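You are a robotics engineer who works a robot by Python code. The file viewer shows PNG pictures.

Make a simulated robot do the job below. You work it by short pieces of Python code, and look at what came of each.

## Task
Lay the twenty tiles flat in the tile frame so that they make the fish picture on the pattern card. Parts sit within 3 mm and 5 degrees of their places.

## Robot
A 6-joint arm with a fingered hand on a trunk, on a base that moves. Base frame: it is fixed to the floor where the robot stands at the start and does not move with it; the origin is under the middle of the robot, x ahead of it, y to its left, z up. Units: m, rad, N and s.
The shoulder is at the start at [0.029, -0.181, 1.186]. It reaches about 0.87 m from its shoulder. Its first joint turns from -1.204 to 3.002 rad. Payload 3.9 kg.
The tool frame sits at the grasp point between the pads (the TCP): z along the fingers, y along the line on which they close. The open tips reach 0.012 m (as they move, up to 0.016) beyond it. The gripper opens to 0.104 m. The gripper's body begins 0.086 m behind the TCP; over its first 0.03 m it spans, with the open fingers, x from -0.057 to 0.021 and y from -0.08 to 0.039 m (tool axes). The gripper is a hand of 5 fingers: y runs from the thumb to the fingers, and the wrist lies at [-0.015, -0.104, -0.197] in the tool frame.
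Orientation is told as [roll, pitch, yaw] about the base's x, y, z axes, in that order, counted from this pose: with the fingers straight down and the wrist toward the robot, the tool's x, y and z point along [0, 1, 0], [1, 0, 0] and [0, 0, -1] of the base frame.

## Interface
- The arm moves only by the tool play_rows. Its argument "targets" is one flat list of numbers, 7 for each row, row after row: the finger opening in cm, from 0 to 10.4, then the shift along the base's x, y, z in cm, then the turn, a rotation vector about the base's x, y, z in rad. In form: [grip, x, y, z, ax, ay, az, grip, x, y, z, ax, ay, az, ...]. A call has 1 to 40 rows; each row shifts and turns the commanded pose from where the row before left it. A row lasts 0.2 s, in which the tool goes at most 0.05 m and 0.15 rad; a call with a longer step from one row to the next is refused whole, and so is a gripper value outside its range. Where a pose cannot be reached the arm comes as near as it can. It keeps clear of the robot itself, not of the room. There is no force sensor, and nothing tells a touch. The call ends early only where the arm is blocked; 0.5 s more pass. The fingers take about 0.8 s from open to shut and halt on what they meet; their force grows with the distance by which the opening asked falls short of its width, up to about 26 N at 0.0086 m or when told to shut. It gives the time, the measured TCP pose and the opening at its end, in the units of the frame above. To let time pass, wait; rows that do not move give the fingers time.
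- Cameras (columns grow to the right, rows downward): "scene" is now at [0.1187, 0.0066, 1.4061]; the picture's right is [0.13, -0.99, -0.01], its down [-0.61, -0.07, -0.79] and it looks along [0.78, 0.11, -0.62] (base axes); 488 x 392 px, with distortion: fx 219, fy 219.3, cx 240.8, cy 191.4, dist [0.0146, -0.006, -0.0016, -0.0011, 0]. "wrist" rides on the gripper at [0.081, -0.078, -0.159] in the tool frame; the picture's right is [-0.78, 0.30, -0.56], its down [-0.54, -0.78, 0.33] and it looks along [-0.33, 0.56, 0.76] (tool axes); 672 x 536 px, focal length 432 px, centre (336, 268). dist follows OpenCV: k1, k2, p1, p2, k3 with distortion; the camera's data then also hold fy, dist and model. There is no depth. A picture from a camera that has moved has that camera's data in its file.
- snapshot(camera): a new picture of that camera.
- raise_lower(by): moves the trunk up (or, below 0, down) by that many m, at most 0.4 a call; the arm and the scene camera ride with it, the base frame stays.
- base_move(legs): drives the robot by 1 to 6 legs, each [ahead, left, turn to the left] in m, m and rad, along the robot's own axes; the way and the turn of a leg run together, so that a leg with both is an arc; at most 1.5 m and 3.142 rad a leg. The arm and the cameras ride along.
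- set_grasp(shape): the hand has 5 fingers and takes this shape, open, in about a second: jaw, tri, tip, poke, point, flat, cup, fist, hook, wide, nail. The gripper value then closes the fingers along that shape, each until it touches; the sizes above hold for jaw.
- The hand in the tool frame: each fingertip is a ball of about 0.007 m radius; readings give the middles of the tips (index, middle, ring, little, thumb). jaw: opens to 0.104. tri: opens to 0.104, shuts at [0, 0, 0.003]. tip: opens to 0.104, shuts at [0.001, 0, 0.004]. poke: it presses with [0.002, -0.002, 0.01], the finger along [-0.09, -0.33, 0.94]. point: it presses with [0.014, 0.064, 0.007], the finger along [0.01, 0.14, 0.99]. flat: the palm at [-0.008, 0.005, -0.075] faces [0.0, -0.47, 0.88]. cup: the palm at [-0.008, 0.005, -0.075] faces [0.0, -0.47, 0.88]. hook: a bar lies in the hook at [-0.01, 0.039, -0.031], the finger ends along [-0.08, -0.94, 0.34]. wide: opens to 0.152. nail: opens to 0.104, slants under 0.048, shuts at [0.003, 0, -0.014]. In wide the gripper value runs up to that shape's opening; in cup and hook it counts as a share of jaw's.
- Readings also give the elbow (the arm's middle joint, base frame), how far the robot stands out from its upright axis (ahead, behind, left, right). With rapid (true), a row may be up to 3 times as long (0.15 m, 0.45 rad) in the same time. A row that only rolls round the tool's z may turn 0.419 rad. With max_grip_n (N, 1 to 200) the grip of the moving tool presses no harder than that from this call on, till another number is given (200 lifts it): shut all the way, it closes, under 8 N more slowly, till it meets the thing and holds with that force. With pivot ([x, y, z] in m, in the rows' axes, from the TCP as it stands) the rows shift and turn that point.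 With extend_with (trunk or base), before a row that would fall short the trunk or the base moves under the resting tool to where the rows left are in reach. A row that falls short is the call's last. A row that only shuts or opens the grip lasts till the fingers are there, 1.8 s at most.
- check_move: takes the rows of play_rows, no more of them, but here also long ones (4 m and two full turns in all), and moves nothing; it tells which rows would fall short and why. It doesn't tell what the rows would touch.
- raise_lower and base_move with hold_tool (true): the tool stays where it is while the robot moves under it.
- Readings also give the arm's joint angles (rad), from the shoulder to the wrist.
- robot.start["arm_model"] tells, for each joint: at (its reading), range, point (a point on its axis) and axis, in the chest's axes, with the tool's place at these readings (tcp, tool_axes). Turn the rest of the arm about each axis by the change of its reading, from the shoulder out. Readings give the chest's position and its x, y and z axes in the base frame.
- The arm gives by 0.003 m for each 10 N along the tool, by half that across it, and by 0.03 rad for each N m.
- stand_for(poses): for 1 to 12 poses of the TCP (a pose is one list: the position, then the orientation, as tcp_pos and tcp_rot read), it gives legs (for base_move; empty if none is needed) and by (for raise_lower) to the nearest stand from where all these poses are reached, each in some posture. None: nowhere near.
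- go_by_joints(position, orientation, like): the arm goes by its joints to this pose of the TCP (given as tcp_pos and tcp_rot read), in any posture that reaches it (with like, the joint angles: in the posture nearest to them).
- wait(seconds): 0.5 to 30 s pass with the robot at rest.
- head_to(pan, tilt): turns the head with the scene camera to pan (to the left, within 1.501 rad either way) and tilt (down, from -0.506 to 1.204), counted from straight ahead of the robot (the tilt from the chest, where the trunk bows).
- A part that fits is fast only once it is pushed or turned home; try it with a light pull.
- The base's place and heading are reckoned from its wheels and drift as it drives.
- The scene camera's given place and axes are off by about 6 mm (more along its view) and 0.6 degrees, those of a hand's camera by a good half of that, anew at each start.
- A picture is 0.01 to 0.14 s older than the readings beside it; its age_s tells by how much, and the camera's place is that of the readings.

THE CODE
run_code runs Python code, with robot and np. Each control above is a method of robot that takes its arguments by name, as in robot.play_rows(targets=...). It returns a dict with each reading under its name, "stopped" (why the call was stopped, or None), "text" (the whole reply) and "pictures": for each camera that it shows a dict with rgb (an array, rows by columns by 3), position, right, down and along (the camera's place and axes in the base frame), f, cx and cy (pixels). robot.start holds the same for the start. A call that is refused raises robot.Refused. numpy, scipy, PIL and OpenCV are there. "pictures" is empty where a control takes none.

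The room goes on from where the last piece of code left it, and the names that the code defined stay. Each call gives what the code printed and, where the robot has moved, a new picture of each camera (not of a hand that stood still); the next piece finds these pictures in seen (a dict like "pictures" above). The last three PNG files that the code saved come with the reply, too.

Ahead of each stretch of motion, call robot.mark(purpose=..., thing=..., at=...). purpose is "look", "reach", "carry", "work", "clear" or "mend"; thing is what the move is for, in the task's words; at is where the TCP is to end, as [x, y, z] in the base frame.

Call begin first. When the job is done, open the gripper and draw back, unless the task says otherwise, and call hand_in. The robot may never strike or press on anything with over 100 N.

Request:
begin()

```text
The code runs in /workdir/runs/start0.
time: 0.0
tcp_pos: [0.405, -0.5094, 1.2045]
tcp_rot: [0.002, -0.001, 0.001]
grip_width: 0.1034
shape: jaw
fingertips: [[0.0056, 0.0577, 0.0026], [-0.0112, 0.0581, 0.0034], [-0.027, 0.0592, 0.0001], [-0.0434, 0.0569, -0.019], [-0.0005, -0.0594, 0.0028]]
joint angles: [0.686, 1.656, 0.0, 1.84, 1.642, -1.517, 0.265]
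elbow: [0.0365, -0.5112, 1.2254]
trunk travel left (down, up): [-0.293, 0.165]
robot x, y, heading: [-0.0001, -0.0013, 0.007]
stands out: [0.479, 0.284, 0.284, 0.578]
chest position: [-0.0102, -0.0058, 1.1866]
chest axes: [[0.9973, 0.0003, -0.0729], [0.0, 1.0, 0.0042], [0.0729, -0.0042, 0.9973]]
head pan, tilt: [0.134, 0.592]
at 0 s; pictures: scene, wrist
```

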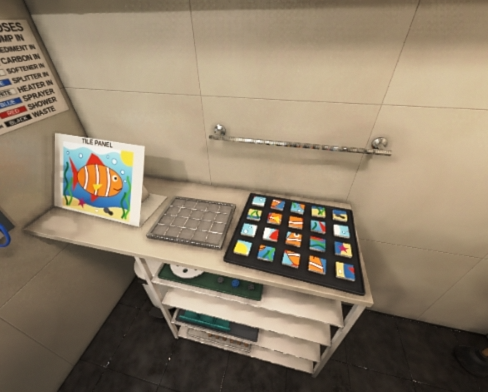

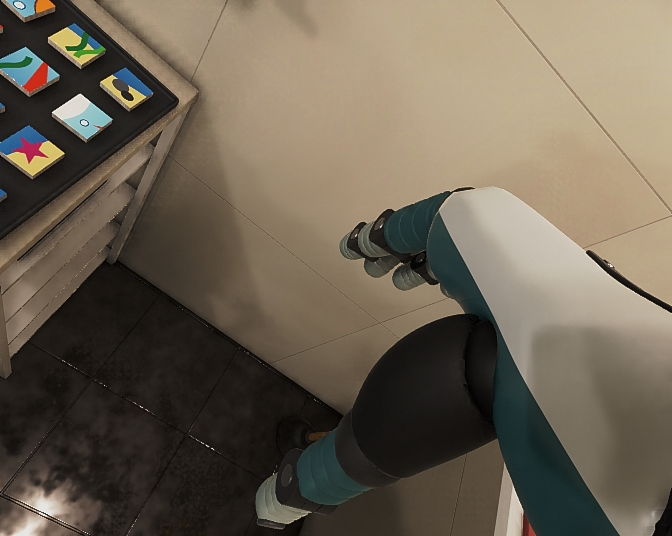

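```python
import pprint
from PIL import Image
import cv2
st=robot.start
for k,v in st.items():
    if k not in('pictures',): print(k, ':', v)
for k,p in st['pictures'].items():
    print(k,{a:b for a,b in p.items() if a!='rgb'})
print([m for m in dir(robot) if not m.startswith('_')])
im=st['pictures']['scene']['rgb']
Image.fromarray(im[110:330,20:390]).resize((370*4,220*4),Image.LANCZOS).save('s0.png')
```

```text
stopped : None
text : time: 0.0
tcp_pos: [0.405, -0.5094, 1.2045]
tcp_rot: [0.002, -0.001, 0.001]
grip_width: 0.1034
shape: jaw
fingertips: [[0.0056, 0.0577, 0.0026], [-0.0112, 0.0581, 0.0034], [-0.027, 0.0592, 0.0001], [-0.0434, 0.0569, -0.019], [-0.0005, -0.0594, 0.0028]]
joint angles: [0.686, 1.656, 0.0, 1.84, 1.642, -1.517, 0.265]
elbow: [0.0365, -0.5112, 1.2254]
trunk travel left (down, up): [-0.293, 0.165]
robot x, y, heading: [-0.0001, -0.0013, 0.007]
stands out: [0.479, 0.284, 0.284, 0.578]
chest position: [-0.0102, -0.0058, 1.1866]
chest axes: [[0.9973, 0.0003, -0.0729], [0.0, 1.0, 0.0042], [0.0729, -0.0042, 0.9973]]
head pan, tilt: [0.134, 0.592]
time : 0.0
tcp_pos : [0.405, -0.5094, 1.2045]
tcp_rot : [0.002, -0.001, 0.001]
grip_width : 0.1034
shape : jaw
fingertips : [[0.0056, 0.0577, 0.0026], [-0.0112, 0.0581, 0.0034], [-0.027, 0.0592, 0.0001], [-0.0434, 0.0569, -0.019], [-0.0005, -0.0594, 0.0028]]
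joint angles : [0.686, 1.656, 0.0, 1.84, 1.642, -1.517, 0.265]
elbow : [0.0365, -0.5112, 1.2254]
trunk travel left (down, up) : [-0.293, 0.165]
robot x, y, heading : [-0.0001, -0.0013, 0.007]
stands out : [0.479, 0.284, 0.284, 0.578]
chest position : [-0.0102, -0.0058, 1.1866]
chest axes : [[0.9973, 0.0003, -0.0729], [0.0, 1.0, 0.0042], [0.0729, -0.0042, 0.9973]]
head pan, tilt : [0.134, 0.592]
arm_model : {'at': [0.68504, 1.65702, 0.0, 1.8394, 1.6427, -1.51652, 0.26616], 'range': [[-1.15192, 2.96706], [-0.40143, 2.56563], [0.0, 0.0], [0.03491, 2.51327], [-2.86234, 2.86234], [-2.00713, 2.00713], [-3.00197, 3.00197]], 'point': [[0.0394, -0.1066, 0.0015], [0.0394, -0.1763, 0.0018], [0.0339, -0.2752, 0.0088], [0.0443, -0.5058, 0.0442], [0.1227, -0.5086, 0.1086], [0.2917, -0.5132, 0.2416], [0.3279, -0.5135, 0.2002]], 'axis': [[-0.0003, -1.0, 0.0042], [-0.7741, -0.0024, -0.6331], [0.0, 0.0, 0.0], [-0.6307, 0.0896, 0.7708], [0.7609, 0.2667, 0.5915], [0.1975, -0.9636, 0.1804], [0.6585, -0.0059, -0.7525]], 'slides': [False, False, False, False, False, False, False], 'tcp': [0.4103, -0.4996, 0.0524], 'tool_axes': [[0.0005, 1.0, -0.0075], [0.9973, 0.0001, 0.073], [0.073, -0.0075, -0.9973]]}
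scene {'position': array([0.1187, 0.0066, 1.4061]), 'right': array([ 0.1333, -0.991 , -0.0139]), 'down': array([-0.6114, -0.0712, -0.7881]), 'along': array([ 0.78  ,  0.1136, -0.6154]), 'f': 219.0, 'cx': 240.8, 'cy': 191.4, 'fy': 219.3, 'dist': array([ 0.0146, -0.006 , -0.0016, -0.0011,  0.    ]), 'model': 'radial', 'age_s': 0.094}
wrist {'position': array([ 0.3251, -0.4273,  1.363 ]), 'right': array([ 0.2959, -0.7758,  0.5572]), 'down': array([-0.7771, -0.5347, -0.3319]), 'along': array([ 0.5555, -0.3348, -0.7611]), 'f': 431.5, 'cx': 336.0, 'cy': 268.0, 'age_s': 0.106}
['Refused', 'start']
at 0 s; pictures: s0.png
```

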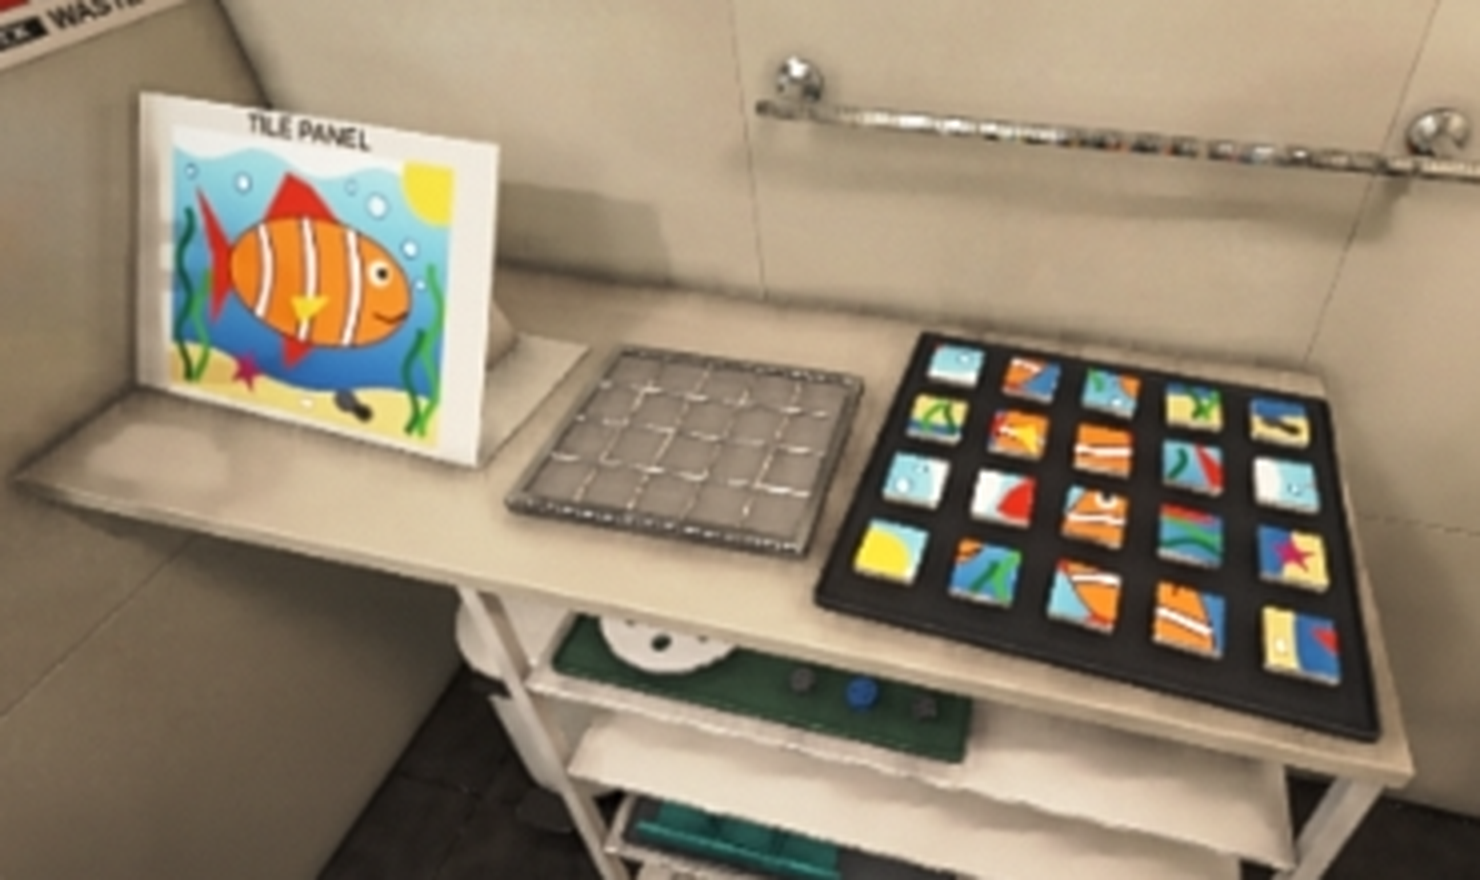

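```python
from scipy.spatial.transform import Rotation as Rot
np.set_printoptions(precision=4,suppress=True,linewidth=160)
def camR(p): 
    M=np.array([p['right'],p['down'],p['along']],float)
    U,S,Vt=np.linalg.svd(M); return U@Vt
def camK(p): return np.array([[p['f'],0,p['cx']],[0,p.get('fy',p['f']),p['cy']],[0,0,1.]])
def camD(p): return np.array(p.get('dist',np.zeros(5)),float)
def ray(p,uv):
    uv=np.array(uv,float).reshape(-1,1,2)
    n=cv2.undistortPoints(uv,camK(p),camD(p)).reshape(-1,2)
    d=np.c_[n,np.ones(len(n))]@camR(p)
    return d/np.linalg.norm(d,axis=1)[:,None]
def onz(p,uv,z):
    d=ray(p,uv); o=np.array(p['position']); return o+d*((z-o[2])/d[:,2])[:,None]
def proj(p,X):
    X=np.array(X,float).reshape(-1,3); c=(X-np.array(p['position']))@camR(p).T
    uv,_=cv2.projectPoints(c,np.zeros(3),np.zeros(3),camK(p),camD(p)); return uv.reshape(-1,2)
def tri(ps,uvs):
    A=np.zeros((3,3));b=np.zeros(3);ds=[]
    for p,uv in zip(ps,uvs):
        d=ray(p,uv)[0];M=np.eye(3)-np.outer(d,d);A+=M;b+=M@np.array(p['position']);ds.append(M)
    X=np.linalg.solve(A,b)
    return X,[np.linalg.norm(M@(X-np.array(p['position']))) for M,p in zip(ds,ps)]
S0=st['pictures']['scene'];W0=st['pictures']['wrist']
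def s4(u,v): return (20+(u+.5)/4-.5,110+(v+.5)/4-.5)
for name,a,b in [('star',s4(1294,555),(31,150)),('stones',s4(1280,420),(126,88)),('white',s4(1286,482),(82,116)),('weed',s4(1195,404),(76,45)),('corner',s4(1322,377),(198,92))]:
    print(name,tri([S0,W0],[a,b]))
Image.fromarray(W0['rgb'][0:260,0:260]).resize((1040,1040),Image.LANCZOS).save('w0.png')
```

```text
star (array([ 0.6004, -0.2492,  0.8299]), [np.float64(0.004350151868466968), np.float64(0.0043501518684670075)])
stones (array([ 0.7568, -0.2713,  0.8315]), [np.float64(0.0045545319722951495), np.float64(0.004554531972295253)])
white (array([ 0.6783, -0.2597,  0.8312]), [np.float64(0.004427686928257738), np.float64(0.004427686928257874)])
weed (array([ 0.7657, -0.1955,  0.8341]), [np.float64(0.003619486017854567), np.float64(0.0036194860178545667)])
corner (array([ 0.8539, -0.3386,  0.8086]), [np.float64(0.0056359128188406245), np.float64(0.005635912818840645)])
at 0 s; pictures: w0.png
```

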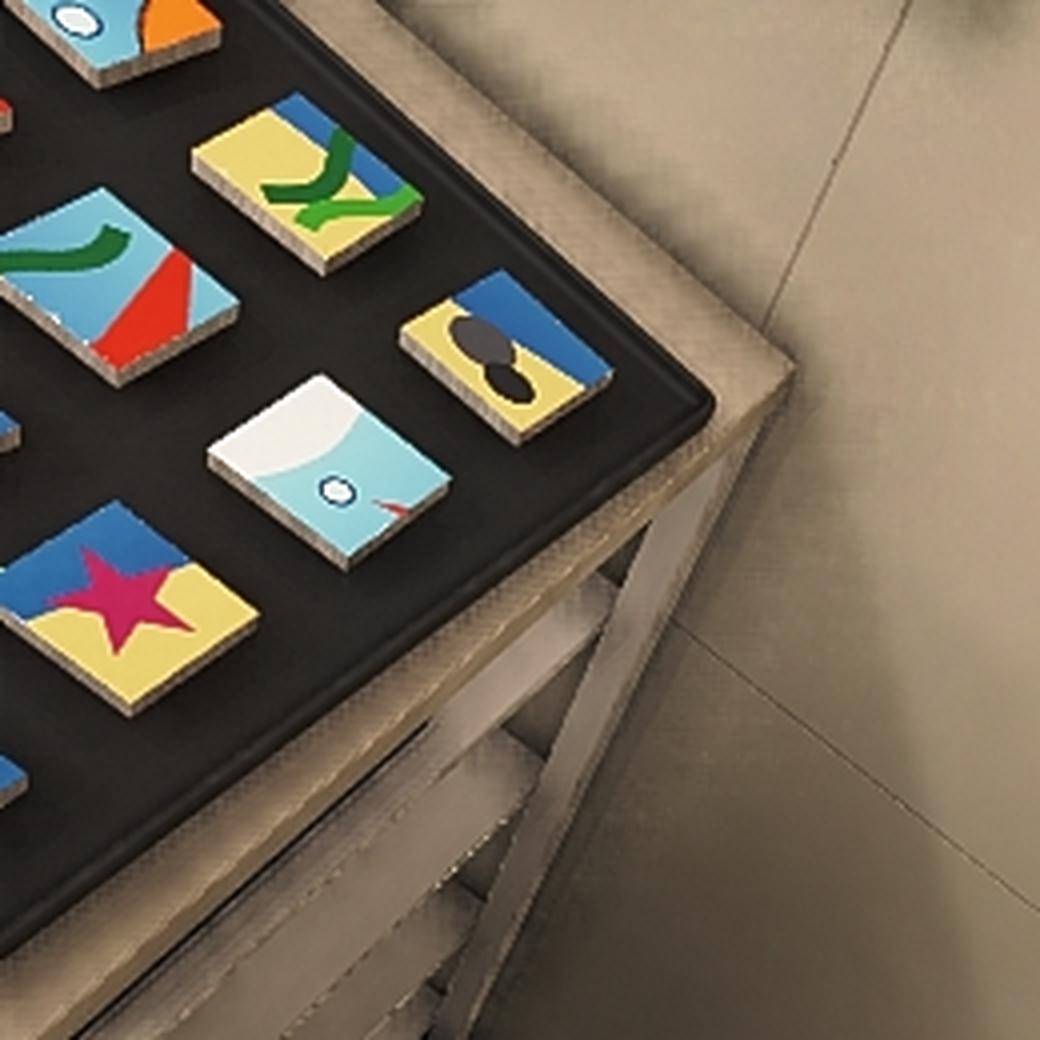

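```python
def topview(p,z,xr,yr,res=0.0005,rgb=None):
    xs=np.arange(xr[1],xr[0],-res);ys=np.arange(yr[1],yr[0],-res)
    X,Y=np.meshgrid(xs,ys,indexing='ij')
    P=np.c_[X.ravel(),Y.ravel(),np.full(X.size,z)]
    c=(P-np.array(p['position']))@camR(p).T
    x=c[:,0]/c[:,2];y=c[:,1]/c[:,2];k=camD(p);r2=x*x+y*y
    rad=1+k[0]*r2+k[1]*r2**2+k[4]*r2**3
    xd=x*rad+2*k[2]*x*y+k[3]*(r2+2*x*x);yd=y*rad+k[2]*(r2+2*y*y)+2*k[3]*x*y
    K=camK(p)
    u=(K[0,0]*xd+K[0,2]).reshape(X.shape).astype(np.float32);v=(K[1,1]*yd+K[1,2]).reshape(X.shape).astype(np.float32)
    return cv2.remap(p['rgb'] if rgb is None else rgb,u,v,cv2.INTER_CUBIC)
def grid(im,xr,yr,res,step=0.05):
    im=np.ascontiguousarray(im.copy())
    for x in np.arange(np.ceil(xr[0]/step)*step,xr[1],step):
        r=int(round((xr[1]-x)/res));cv2.line(im,(0,r),(15,r),(255,0,255),1);cv2.putText(im,'%.2f'%x,(16,r+4),0,0.45,(255,0,255),1)
    for y in np.arange(np.ceil(yr[0]/step)*step,yr[1],step):
        c=int(round((yr[1]-y)/res));cv2.line(im,(c,0),(c,15),(255,0,255),1);cv2.putText(im,'%.2f'%y,(c-18,28),0,0.45,(255,0,255),1)
    return im
sn=robot.snapshot(camera='scene')
print(sn.keys())
S1=sn['pictures']['scene']
print(np.abs(S1['rgb'].astype(float)-S0['rgb']).mean())
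xr=(0.40,0.95);yr=(-0.4,0.85)
Image.fromarray(grid(topview(S0,0.83,xr,yr,0.0008),xr,yr,0.0008)).save('top.png')
```

```text
dict_keys(['stopped', 'text', 'taken', 'pictures'])
0.8052877913460467
at 0 s; pictures: top.png
```

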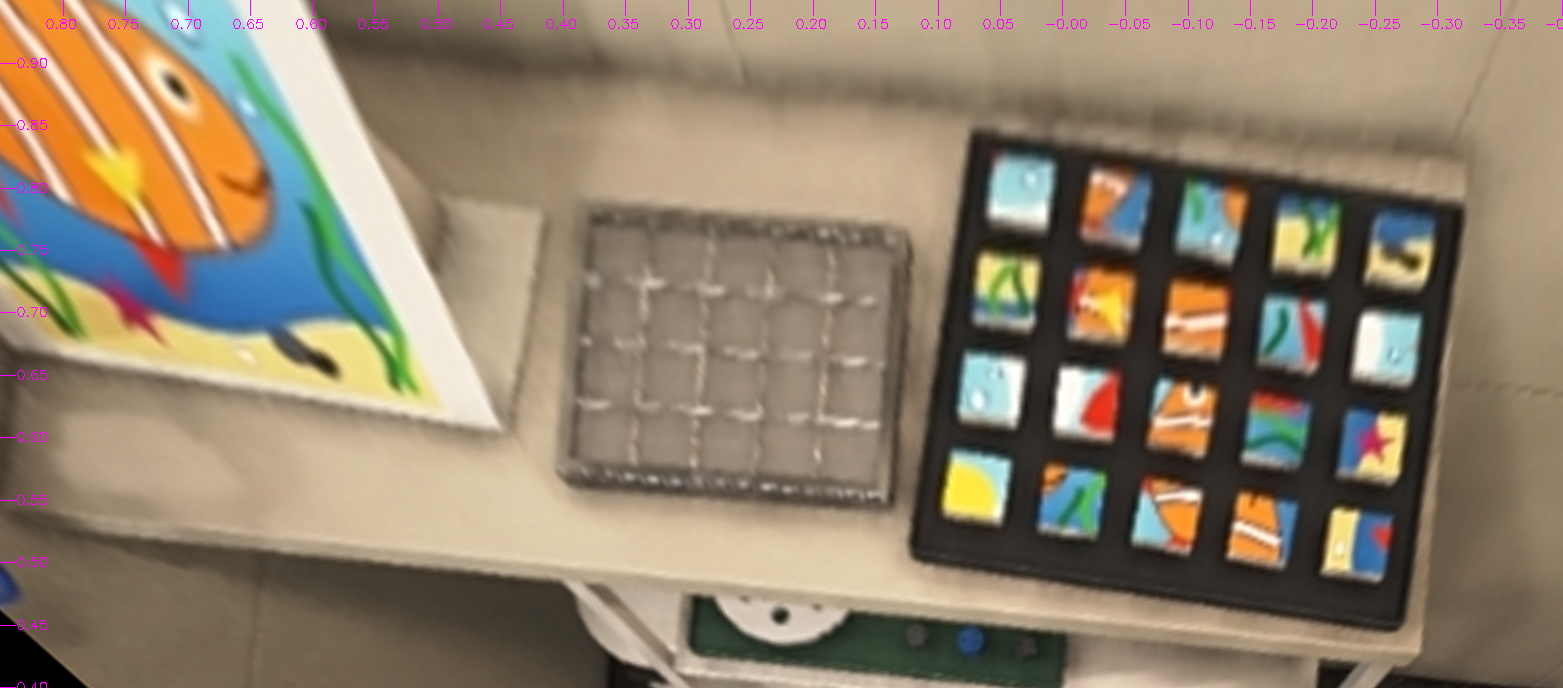

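```python
ims=[robot.snapshot(camera='scene')['pictures']['scene']['rgb'].astype(float) for i in range(6)]
Savg=np.mean(ims,0)
Sav=np.clip(Savg,0,255).astype(np.uint8)
src=np.float32([s4(173,125),s4(455,168),s4(437,447),s4(168,384)])
dst=np.float32([[50,50],[1050,50],[1050,850],[50,850]])
H=cv2.getPerspectiveTransform(src,dst)
card=cv2.warpPerspective(Sav,H,(1100,900),flags=cv2.INTER_LANCZOS4)
c2=card.copy()
for i in range(6): cv2.line(c2,(50+200*i,50),(50+200*i,850),(0,0,0),1)
for i in range(5): cv2.line(c2,(50,50+200*i),(1050,50+200*i),(0,0,0),1)
Image.fromarray(c2).save('card.png')
xr=(0.44,0.87);yr=(-0.34,0.14)
Image.fromarray(grid(topview(S0,0.83,xr,yr,0.0004,Sav),xr,yr,0.0004)).save('top.png')
```

```text
at 0 s; pictures: card.png, top.png
```

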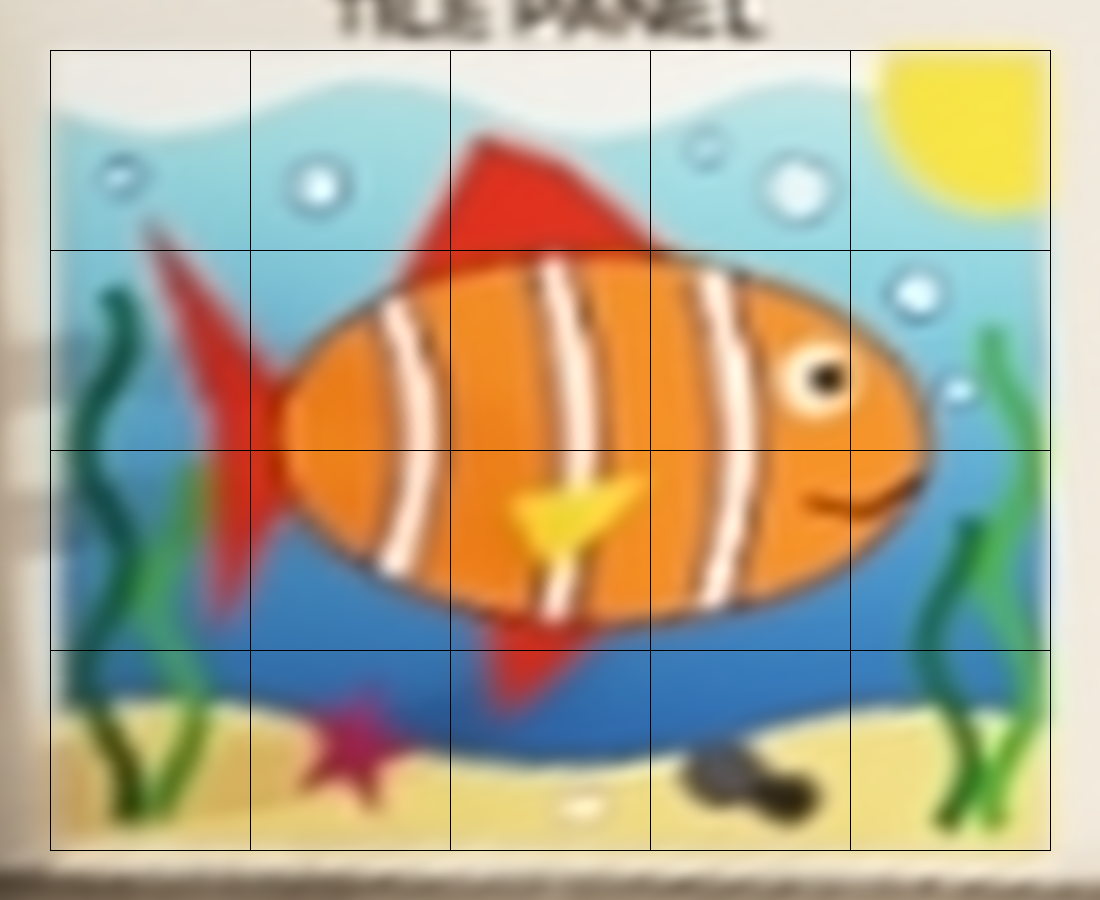

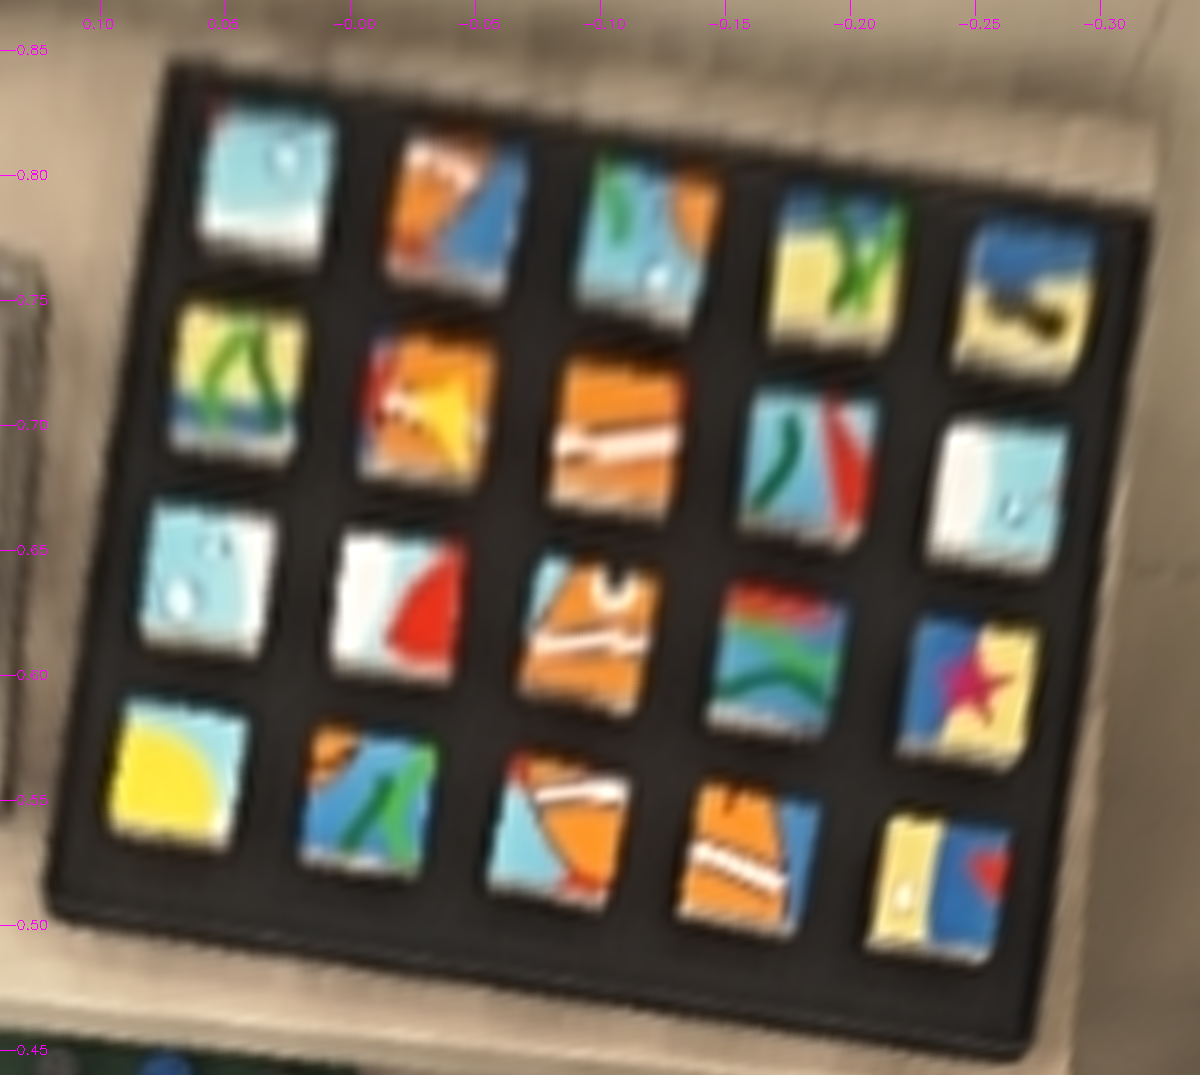

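```python
# rough tile centres (top view px -> base)
tp={(0,0):(266,178),(0,1):(456,213),(0,2):(648,237),(0,3):(840,265),(0,4):(1026,293),
(1,0):(238,378),(1,1):(428,406),(1,2):(617,433),(1,3):(808,463),(1,4):(997,492),
(2,0):(208,577),(2,1):(398,603),(2,2):(589,630),(2,3):(778,657),(2,4):(968,688),
(3,0):(178,770),(3,1):(369,797),(3,2):(558,826),(3,3):(749,855),(3,4):(938,885)}
T0={k:np.array([0.87-v[1]*0.0004,0.14-v[0]*0.0004]) for k,v in tp.items()}
def patch(p,c,ang,z,size=0.044,n=44,rgb=None):
    g=(np.arange(n)+.5)/n*size-size/2
    A,B=np.meshgrid(-g,-g,indexing='ij')  # rows: +x up ; cols: +y left
    X=c[0]+A*np.cos(ang)-B*np.sin(ang);Y=c[1]+A*np.sin(ang)+B*np.cos(ang)
    uv=proj(p,np.c_[X.ravel(),Y.ravel(),np.full(X.size,z)]).astype(np.float32)
    return cv2.remap(p['rgb'] if rgb is None else rgb,uv[:,0].reshape(n,n),uv[:,1].reshape(n,n),cv2.INTER_CUBIC)
from scipy.optimize import linear_sum_assignment
keys=sorted(T0);cells=[(r,c) for r in range(4) for c in range(5)]
cp={k:cv2.resize(card[62+200*k[0]:238+200*k[0],62+200*k[1]:238+200*k[1]],(44,44),interpolation=cv2.INTER_AREA).astype(float) for k in cells}
C=np.zeros((20,20,4));pt={}
for i,k in enumerate(keys):
    pt[k]=patch(S0,T0[k],-0.145,0.83,rgb=Sav)
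    for j,c in enumerate(cells):
        for q in range(4): C[i,j,q]=np.abs(np.rot90(pt[k],q).astype(float)-cp[c]).mean()
ii,jj=linear_sum_assignment(C.min(2))
assign={}
mos=np.zeros((4*46,5*46,3),np.uint8)
for i,j in zip(ii,jj):
    q=C[i,j].argmin();assign[keys[i]]=(cells[j],int(q))
    print(keys[i],'->',cells[j],'turn ccw',q*90,np.sort(C[i].ravel())[:3].round(1),round(C[i,j,q],1))
    r,c=cells[j];mos[r*46:r*46+44,c*46:c*46+44]=np.rot90(pt[keys[i]],q)
Image.fromarray(mos).resize((920,736),Image.LANCZOS).save('mos.png')
am=st['arm_model']
AT=np.array(am['at']);AX=np.array(am['axis']);PT=np.array(am['point']);RG=np.array(am['range'])
JI=[0,1,3,4,5,6]
TA=np.array(am['tool_axes']).T;U,_,Vt=np.linalg.svd(TA);TA=U@Vt
def rodr(a,t):
    a=a/np.linalg.norm(a);K=np.array([[0,-a[2],a[1]],[a[2],0,-a[0]],[-a[1],a[0],0]]);return np.eye(3)+np.sin(t)*K+(1-np.cos(t))*K@K
def fk(q):
    R=np.eye(3);t=np.zeros(3);axs=[];pts=[]
    for j in JI:
        axs.append(R@AX[j]);pts.append(R@PT[j]+t)
        Rj=rodr(AX[j],q[j]-AT[j]);t=t+R@(PT[j]-Rj@PT[j]);R=R@Rj
    return R@np.array(am['tcp'])+t,R@TA,np.array(axs),np.array(pts)
R0=np.array([[0,1,0],[1,0,0],[0,0,-1.]]).T
def Rtool(rpy): return Rot.from_euler('xyz',rpy).as_matrix()@R0
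def ik(pos,Rt,q0,chp,chR,it=60):
    p=chR.T@(np.array(pos)-chp);Rd=chR.T@Rt;q=np.array(q0,float)
    for _ in range(it):
        t,R,axs,pts=fk(q)
        e=np.r_[p-t,0.3*Rot.from_matrix(Rd@R.T).as_rotvec()]
        if np.linalg.norm(e)<1e-5:break
        J=np.r_[np.cross(axs,t-pts).T,0.3*axs.T]
        dq=J.T@np.linalg.solve(J@J.T+1e-5*np.eye(6),e)
        m=np.abs(dq).max()
        if m>0.3:dq*=0.3/m
        q[JI]+=dq;q=np.clip(q,RG[:,0],RG[:,1])
    return q,np.linalg.norm(e)
chp0=np.array(st['chest position']);chR0=np.array(st['chest axes']).T
t,R,_,pts=fk(st['joint angles']);print(chp0+chR0@t,chR0@R,chp0+pts@chR0.T)
# tile thickness
for a,b in [((345,555),(345,572)),((128,700),(128,716)),((325,260),(325,277))]:
    f=lambda a:((a[0]+.5)/4-.5,(a[1]+.5)/4-.5)
    X=onz(W0,f(a),0.83)[0];print([ (h,(proj(W0,X-[0,0,h])[0]*4+1.5).round(0)) for h in (0.006,0.008,0.01)],b)
```

```text
(0, 0) -> (0, 1) turn ccw 180 [10.8 13.2 14.5] 10.8
(0, 1) -> (2, 1) turn ccw 270 [19.5 36.3 42.4] 19.5
(0, 2) -> (1, 4) turn ccw 180 [14.4 43.9 44. ] 14.4
(0, 3) -> (3, 4) turn ccw 0 [15.6 41.4 41.6] 15.6
(0, 4) -> (3, 3) turn ccw 0 [19.8 39.5 39.8] 19.8
(1, 0) -> (3, 0) turn ccw 180 [27.4 40.5 44.6] 27.4
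(1, 1) -> (2, 2) turn ccw 90 [19.4 33.6 34.5] 19.4
(1, 2) -> (1, 2) turn ccw 90 [17.6 32.7 37. ] 17.6
(1, 3) -> (1, 0) turn ccw 0 [16.6 47.2 48.1] 16.6
(1, 4) -> (0, 0) turn ccw 270 [14.4 15.9 20.3] 14.4
(2, 0) -> (0, 3) turn ccw 90 [ 8.5 18.6 20.2] 8.5
(2, 1) -> (0, 2) turn ccw 270 [12.9 59.6 59.7] 12.9
(2, 2) -> (1, 3) turn ccw 270 [14.4 30.2 41.8] 14.4
(2, 3) -> (2, 0) turn ccw 270 [18.5 33.1 35. ] 18.5
(2, 4) -> (3, 1) turn ccw 270 [16.4 38.1 38.2] 16.4
(3, 0) -> (0, 4) turn ccw 180 [ 8.  32.3 33. ] 8.0
(3, 1) -> (2, 4) turn ccw 0 [ 8.7 39.5 40.7] 8.7
(3, 2) -> (1, 1) turn ccw 270 [20.6 46.  50. ] 20.6
(3, 3) -> (2, 3) turn ccw 270 [12.4 40.5 45.4] 12.4
(3, 4) -> (3, 2) turn ccw 90 [13.9 40.4 49.7] 13.9
[ 0.4029 -0.5053  1.2069] [[-0.0016  1.      0.0007]
 [ 1.      0.0016 -0.0042]
 [-0.0042  0.0007 -1.    ]] [[ 0.0292 -0.1124  1.1848]
 [ 0.0292 -0.1821  1.1848]
 [ 0.0374 -0.5118  1.2251]
 [ 0.1202 -0.5148  1.2836]
 [ 0.2983 -0.5198  1.4041]
 [ 0.3314 -0.5199  1.3602]]
[(0.006, array([343., 566.])), (0.008, array([342., 569.])), (0.01, array([341., 573.]))] (345, 572)
[(0.006, array([128., 710.])), (0.008, array([127., 714.])), (0.01, array([127., 717.]))] (128, 716)
[(0.006, array([323., 272.])), (0.008, array([322., 277.])), (0.01, array([322., 281.]))] (325, 277)
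at 0 s; pictures: mos.png
```

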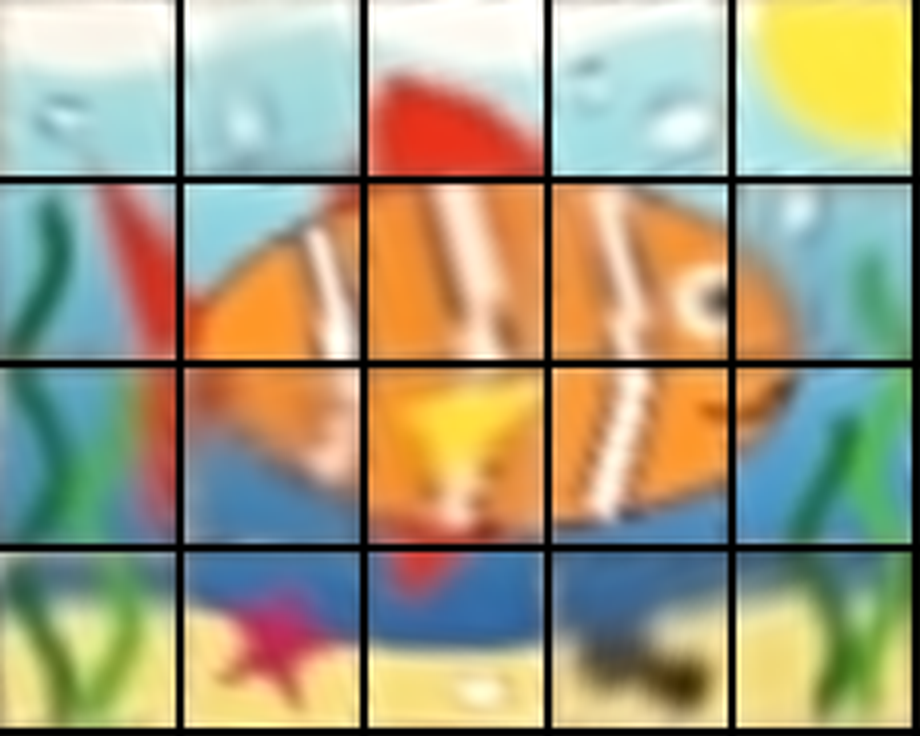

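```python
TH=-0.145;FH=-0.08
FC=np.array([0.675,0.265])
def cellpos(c,FC=FC,FH=FH,pitch=0.05):
    a=(1.5-c[0])*pitch;b=(2-c[1])*pitch
    return FC+np.array([a*np.cos(FH)-b*np.sin(FH),a*np.sin(FH)+b*np.cos(FH)])
def chest_for(bx,by,h,dz):
    Rz=Rot.from_euler('z',h).as_matrix()
    return np.array([bx,by,0])+Rz@chp0+[0,0,dz],Rz@chR0
q0=np.array(st['joint angles'])
def margin(q): return np.min(np.minimum(q-RG[:,0],RG[:,1]-q)[JI])
def solve_chain(pos,yaw,chp,chR):
    # start from yaw 0 posture like the start and turn
    q,e=ik(pos,Rtool([0,0,0]),q0,chp,chR)
    for y in np.linspace(0,yaw,5)[1:]:
        q,e=ik(pos,Rtool([0,0,y]),q,chp,chR,it=25)
    return q,e
import time
t0=time.time()
for stand in [(0.1,0.1,-0.145,0),(0.12,0.2,-0.145,0),(0.12,0.2,-0.145,-0.1),(0.12,0.3,-0.145,0)]:
    chp,chR=chest_for(*stand);print('stand',stand)
    for nm,xy,h in [('T00',T0[0,0],TH),('T04',T0[0,4],TH),('T30',T0[3,0],TH),('T34',T0[3,4],TH),('C00',cellpos((0,0)),FH),('C04',cellpos((0,4)),FH),('C30',cellpos((3,0)),FH),('C34',cellpos((3,4)),FH)]:
        s=nm
        for y in (-90,0,90,180):
            q,e=solve_chain([*xy,0.83],h+np.radians(y),chp,chR)
            s+='  | %4d e%.3f m%.2f j6 %5.2f el %.2f'%(y,e,margin(q),q[5],q[3])
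        print(s)
print(time.time()-t0)
```

```text
stand (0.1, 0.1, -0.145, 0)
T00  |  -90 e0.174 m0.00 j6 -1.72 el 0.03  |    0 e0.031 m0.00 j6 -0.97 el 0.53  |   90 e0.075 m0.00 j6 -1.26 el 0.03  |  180 e0.231 m0.13 j6 -1.87 el 0.16
T04  |  -90 e0.043 m0.00 j6 -1.40 el 0.03  |    0 e0.000 m0.48 j6 -1.16 el 0.95  |   90 e0.087 m0.23 j6 -1.78 el 0.54  |  180 e0.155 m0.08 j6 -1.87 el 0.11
T30  |  -90 e0.301 m0.00 j6 -1.87 el 1.26  |    0 e0.580 m0.00 j6 -0.96 el 1.88  |   90 e0.061 m0.00 j6 -2.01 el 1.66  |  180 e0.168 m0.00 j6 -2.01 el 0.88
T34  |  -90 e0.202 m0.00 j6 -0.53 el 2.14  |    0 e0.000 m0.21 j6 -0.55 el 2.06  |   90 e0.249 m0.00 j6 -0.80 el 1.48  |  180 e0.257 m0.00 j6 -1.18 el 1.30
C00  |  -90 e0.524 m0.00 j6 -1.92 el 0.03  |    0 e0.472 m0.00 j6 -1.17 el 0.53  |   90 e0.301 m0.00 j6 -1.03 el 0.03  |  180 e0.440 m0.00 j6 -1.70 el 0.10
C04  |  -90 e0.295 m0.00 j6 -1.92 el 0.33  |    0 e0.256 m0.00 j6 -1.15 el 0.95  |   90 e0.050 m0.00 j6 -1.19 el 0.03  |  180 e0.233 m0.00 j6 -1.86 el 0.11
C30  |  -90 e0.550 m0.00 j6 -2.01 el 0.52  |    0 e0.381 m0.00 j6  0.91 el 1.95  |   90 e0.182 m0.00 j6  1.31 el 0.66  |  180 e0.276 m0.00 j6  1.74 el 0.03
C34  |  -90 e0.392 m0.00 j6 -1.96 el 1.00  |    0 e0.640 m0.00 j6 -0.98 el 1.69  |   90 e0.198 m0.00 j6 -1.89 el 1.44  |  180 e0.170 m0.00 j6 -1.89 el 0.03
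stand (0.12, 0.2, -0.145, 0)
T00  |  -90 e0.090 m0.00 j6 -1.62 el 0.03  |    0 e0.000 m0.10 j6 -1.11 el 0.89  |   90 e0.056 m0.04 j6 -1.39 el 0.08  |  180 e0.181 m0.00 j6 -2.01 el 0.33
T04  |  -90 e0.042 m0.00 j6 -1.30 el 0.03  |    0 e0.000 m0.66 j6 -1.10 el 0.79  |   90 e0.127 m0.24 j6 -1.77 el 0.28  |  180 e0.166 m0.00 j6 -2.01 el 0.33
T30  |  -90 e0.184 m0.00 j6 -1.82 el 1.43  |    0 e0.187 m0.00 j6 -1.40 el 2.02  |   90 e0.039 m0.00 j6 -2.01 el 1.81  |  180 e0.214 m0.00 j6 -2.01 el 1.15
T34  |  -90 e0.099 m0.00 j6 -0.79 el 2.02  |    0 e0.000 m0.33 j6 -0.38 el 1.96  |   90 e0.000 m0.03 j6  1.00 el 1.30  |  180 e0.067 m0.00 j6  1.41 el 1.00
C00  |  -90 e0.416 m0.00 j6 -1.91 el 0.03  |    0 e0.398 m0.00 j6 -1.19 el 0.92  |   90 e0.170 m0.00 j6 -1.34 el 0.50  |  180 e0.326 m0.00 j6 -1.81 el 0.11
C04  |  -90 e0.165 m0.00 j6 -1.80 el 0.33  |    0 e0.140 m0.00 j6 -1.20 el 1.17  |   90 e0.003 m0.11 j6 -1.52 el 0.53  |  180 e0.145 m0.00 j6 -2.01 el 0.33
C30  |  -90 e0.540 m0.00 j6 -0.69 el 2.38  |    0 e0.485 m0.00 j6 -0.84 el 2.34  |   90 e0.555 m0.00 j6 -0.79 el 1.92  |  180 e0.684 m0.00 j6 -0.94 el 1.62
C34  |  -90 e0.301 m0.00 j6 -1.84 el 1.24  |    0 e0.555 m0.00 j6 -1.09 el 1.90  |   90 e0.050 m0.00 j6 -2.01 el 1.58  |  180 e0.151 m0.00 j6 -2.01 el 0.76
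stand (0.12, 0.2, -0.145, -0.1)
T00  |  -90 e0.503 m0.00 j6  0.60 el 1.83  |    0 e0.419 m0.00 j6  0.45 el 1.82  |   90 e0.317 m0.00 j6  1.09 el 0.91  |  180 e0.510 m0.00 j6  2.01 el 0.03
T04  |  -90 e0.342 m0.00 j6 -0.97 el 1.14  |    0 e0.219 m0.00 j6 -0.38 el 1.03  |   90 e0.434 m0.00 j6 -1.57 el 0.49  |  180 e0.409 m0.00 j6 -2.01 el 0.13
T30  |  -90 e0.209 m0.00 j6 -1.96 el 1.54  |    0 e0.255 m0.00 j6 -1.65 el 2.13  |   90 e0.125 m0.00 j6 -2.01 el 1.95  |  180 e0.389 m0.00 j6 -2.01 el 1.39
T34  |  -90 e0.052 m0.00 j6 -2.01 el 1.77  |    0 e0.000 m0.31 j6 -1.34 el 2.20  |   90 e0.009 m0.00 j6 -2.01 el 1.59  |  180 e0.366 m0.00 j6 -2.01 el 1.32
C00  |  -90 e0.394 m0.00 j6 -1.92 el 0.03  |    0 e0.462 m0.00 j6 -1.45 el 1.15  |   90 e0.155 m0.00 j6 -1.37 el 0.33  |  180 e0.301 m0.00 j6 -2.01 el 0.39
C04  |  -90 e0.167 m0.00 j6 -1.81 el 0.03  |    0 e0.172 m0.00 j6 -1.45 el 1.31  |   90 e0.000 m0.10 j6 -1.73 el 0.71  |  180 e0.136 m0.01 j6 -1.87 el 0.04
C30  |  -90 e0.793 m0.00 j6  2.01 el 2.51  |    0 e0.777 m0.00 j6  1.74 el 2.51  |   90 e0.120 m0.00 j6  1.83 el 1.27  |  180 e0.156 m0.00 j6  1.90 el 0.09
C34  |  -90 e0.329 m0.00 j6 -1.98 el 1.36  |    0 e0.678 m0.00 j6 -0.17 el 1.91  |   90 e0.638 m0.00 j6  0.04 el 1.82  |  180 e0.229 m0.00 j6  2.01 el 0.86
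stand (0.12, 0.3, -0.145, 0)
T00  |  -90 e0.623 m0.00 j6  0.79 el 0.94  |    0 e0.262 m0.00 j6 -0.05 el 1.28  |   90 e0.293 m0.00 j6  1.26 el 0.54  |  180 e0.502 m0.00 j6  1.93 el 0.03
T04  |  -90 e0.435 m0.00 j6 -1.93 el 0.03  |    0 e0.464 m0.00 j6 -1.82 el 0.03  |   90 e0.459 m0.00 j6 -1.42 el 0.44  |  180 e0.447 m0.00 j6 -1.83 el 0.08
T30  |  -90 e0.033 m0.00 j6 -1.85 el 1.49  |    0 e0.000 m0.11 j6 -1.56 el 2.05  |   90 e0.016 m0.00 j6 -2.01 el 1.76  |  180 e0.231 m0.00 j6 -2.01 el 1.18
T34  |  -90 e0.000 m0.17 j6 -1.84 el 1.53  |    0 e0.000 m0.70 j6 -1.02 el 1.81  |   90 e0.000 m0.01 j6 -1.99 el 0.93  |  180 e0.170 m0.00 j6 -2.01 el 0.57
C00  |  -90 e0.293 m0.00 j6 -1.92 el 0.33  |    0 e0.262 m0.00 j6 -1.16 el 0.99  |   90 e0.054 m0.00 j6 -1.26 el 0.17  |  180 e0.230 m0.00 j6 -1.87 el 0.16
C04  |  -90 e0.047 m0.00 j6 -1.58 el 0.03  |    0 e0.000 m0.01 j6 -1.25 el 1.25  |   90 e0.004 m0.00 j6 -1.40 el 0.04  |  180 e0.117 m0.00 j6 -2.01 el 0.42
C30  |  -90 e0.396 m0.00 j6 -1.95 el 1.03  |    0 e0.645 m0.00 j6 -0.96 el 1.69  |   90 e0.203 m0.00 j6 -1.90 el 1.46  |  180 e0.170 m0.00 j6 -1.92 el 0.06
C34  |  -90 e0.166 m0.00 j6 -1.81 el 1.32  |    0 e0.143 m0.00 j6 -1.41 el 1.91  |   90 e0.027 m0.00 j6 -2.01 el 1.64  |  180 e0.162 m0.00 j6 -2.01 el 0.89
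6.588197946548462
at 0 s; pictures: none, as the robot has not moved
```

```python
AXn=AX.copy()
for j in JI: AXn[j]/=np.linalg.norm(AX[j])
KK={j:np.array([[0,-AXn[j,2],AXn[j,1]],[AXn[j,2],0,-AXn[j,0]],[-AXn[j,1],AXn[j,0],0]]) for j in JI}
TCPm=np.array(am['tcp'])
def fkv(Q):
    n=len(Q);R=np.tile(np.eye(3),(n,1,1));t=np.zeros((n,3));axs=np.zeros((n,6,3));pts=np.zeros((n,6,3))
    for i,j in enumerate(JI):
        axs[:,i]=R@AXn[j];pts[:,i]=R@PT[j]+t
        d=(Q[:,j]-AT[j])[:,None,None];Rj=np.eye(3)+np.sin(d)*KK[j]+(1-np.cos(d))*(KK[j]@KK[j])
        t=t+np.einsum('nij,nj->ni',R,PT[j]-Rj@PT[j]);R=R@Rj
    return R@TCPm+t,R@TA,axs,pts
def ikv(P,Rd,Q,it=40,lim=0.0):
    Q=Q.copy();lo=RG[:,0]+lim;hi=RG[:,1]-lim;lo[2]=hi[2]=0
    act=np.arange(len(Q));E=np.ones(len(Q))
    for _ in range(it):
        t,R,axs,pts=fkv(Q[act])
        e=np.c_[P[act]-t,0.3*Rot.from_matrix(Rd[act]@R.transpose(0,2,1)).as_rotvec()]
        en=np.linalg.norm(e,axis=1);E[act]=en
        m=en>1e-4
        if not m.any():break
        act=act[m];e=e[m];axs=axs[m]
        J=np.concatenate([np.cross(axs,t[m][:,None]-pts[m]),0.3*axs],2).transpose(0,2,1)
        lam=(1e-5+0.02*en[m]**2)[:,None,None]
        dq=(J.transpose(0,2,1)@np.linalg.solve(J@J.transpose(0,2,1)+lam*np.eye(6),e[...,None]))[...,0]
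        mm=np.abs(dq).max(1,keepdims=True);dq*=np.minimum(1,0.5/mm)
        q=Q[act];q[:,JI]+=dq;Q[act]=np.clip(q,lo,hi)
    return Q,E
seeds=np.array([[0.686,1.0,0,1.5,1.6,-1.2,0.26],[0.7,0.2,0,1.3,1.2,-1.2,0.0],[0.7,0.3,0,1.3,0.3,-1.4,1.5],[0.7,0.5,0,1.3,2.3,-1.4,-1.5],
 [0.7,0.3,0,1.3,-1.5,1.2,2.5],[0.7,0.3,0,1.3,-1.5,1.2,-2.5],[0.7,0.5,0,1.3,-2.5,1.2,-1.5],[0.7,0.5,0,1.3,-0.6,1.2,1.5]])
import os;print(os.cpu_count())
try:
    import matplotlib;matplotlib.use('Agg');import matplotlib.pyplot as plt;print('mpl ok')
except Exception as ex: print(ex)
xs=np.arange(0.1,0.86,0.04);ys=np.arange(-0.9,0.3,0.04)
def wmap(yaw,z,chp=chp0,chR=chR0,sd=seeds[:4]):
    X,Y=np.meshgrid(xs,ys,indexing='ij');P=(np.c_[X.ravel(),Y.ravel(),np.full(X.size,z)]-chp)@chR
    Rd=np.tile(chR.T@Rtool([0,0,yaw]),(len(P),1,1));ok=np.zeros(len(P),int)
    for i,s in enumerate(sd):
        m=ok==0
        Q,E=ikv(P[m],Rd[m],np.tile(s,(m.sum(),1)),it=30,lim=0.03)
        ok[np.where(m)[0][E<1e-3]]=np.where(Q[E<1e-3,5]<0,1,2)
    return ok.reshape(X.shape)
t0=time.time()
yaws=np.arange(-120,181,30)
rows=[]
for dz in (0.15,0,-0.12,-0.24):
    row=[]
    for y in yaws:
        ok=wmap(np.radians(y),0.83-dz)
        im=np.array([[40,40,40],[60,220,60],[60,60,250]],np.uint8)[ok][::-1,::-1]
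        im=cv2.resize(im,None,fx=5,fy=5,interpolation=cv2.INTER_NEAREST);im=cv2.copyMakeBorder(im,14,2,2,2,cv2.BORDER_CONSTANT,value=(0,0,0))
        cv2.putText(im,'y%d dz%.2f'%(y,dz),(2,11),0,0.4,(255,255,255),1);row.append(im)
    rows.append(np.vstack(row))
Image.fromarray(np.hstack(rows)).save('ws.png');print(time.time()-t0)
```

```text
2
No module named 'matplotlib'
17.02591848373413
at 0 s; pictures: ws.png
```

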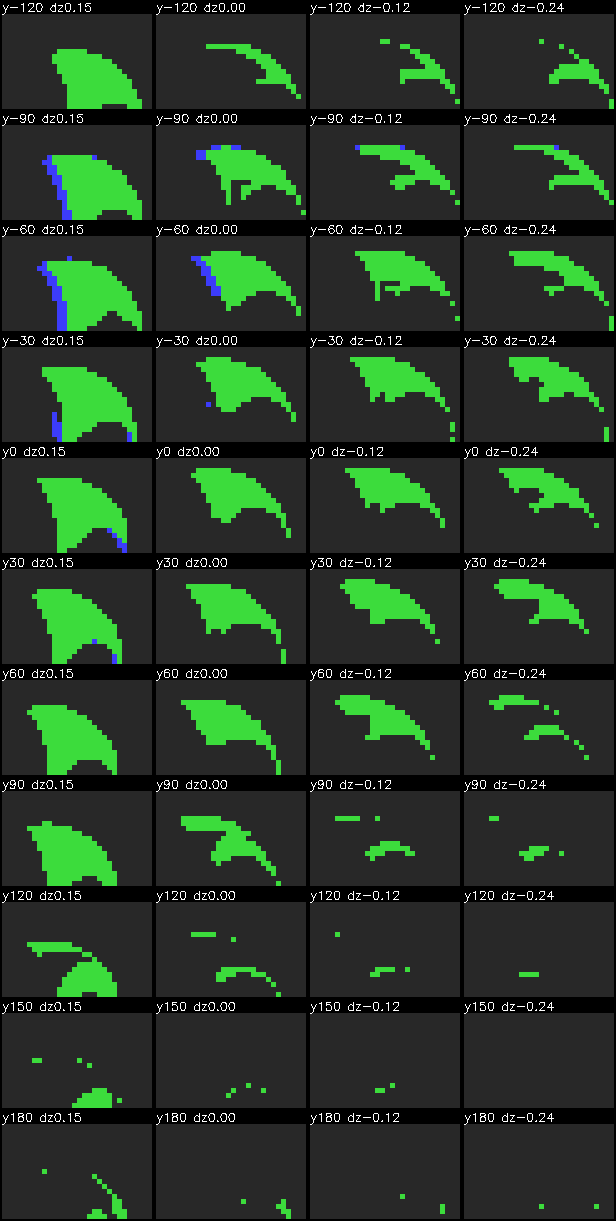

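```python
gx=np.arange(0.1,0.86,0.02);gy=np.arange(-0.8,0.24,0.02)
gyaw=np.radians(np.arange(-140,131,10))
def score_q(Q):
    m=np.minimum(Q-RG[:,0],RG[:,1]-Q)[:,JI]
    m[:,2]=np.minimum(m[:,2],(Q[:,3]-0.15)*0.5)
    return m.min(1)
def wmap2(yaw,z,chp,chR,sd=seeds[:4]):
    X,Y=np.meshgrid(gx,gy,indexing='ij');P=(np.c_[X.ravel(),Y.ravel(),np.full(X.size,z)]-chp)@chR
    Rd=np.tile(chR.T@Rtool([0,0,yaw]),(len(P),1,1));sc=np.full(len(P),-0.3)
    W=P+Rd[0]@np.array([-0.015,-0.104,-0.197]);near=np.linalg.norm(W-PT[1],axis=1)<0.72
    for i,s in enumerate(sd):
        m=(sc<0)&near
        if not m.any():break
        Q,E=ikv(P[m],Rd[m],np.tile(s,(m.sum(),1)),it=22)
        v=np.where((E<1e-3)&(Q[:,5]<0),score_q(Q),-np.minimum(0.3,E*4+0.001))
        sc[m]=np.maximum(sc[m],v)
    return sc.reshape(X.shape)
t0=time.time()
chpU=chp0+[0,0,0.16]
WM=np.array([wmap2(y,0.84,chpU,chR0,seeds[[1,2,3]]) for y in gyaw])
print(time.time()-t0)
print(robot.stand_for(poses=[[*T0[0,0],0.83,0,0,TH-np.pi/2],[*cellpos((0,1)),0.83,0,0,FH+np.pi/2]]))
```

```text
11.417838096618652
{'stopped': None, 'text': 'legs: [[0.15, 0.225, 0.0], [0.0, 0.0, 0.524]]\nby: -0.1', 'legs': [[0.15, 0.225, 0.0], [0.0, 0.0, 0.524]], 'by': -0.1, 'pictures': {}}
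at 0 s; pictures: scene, wrist
```

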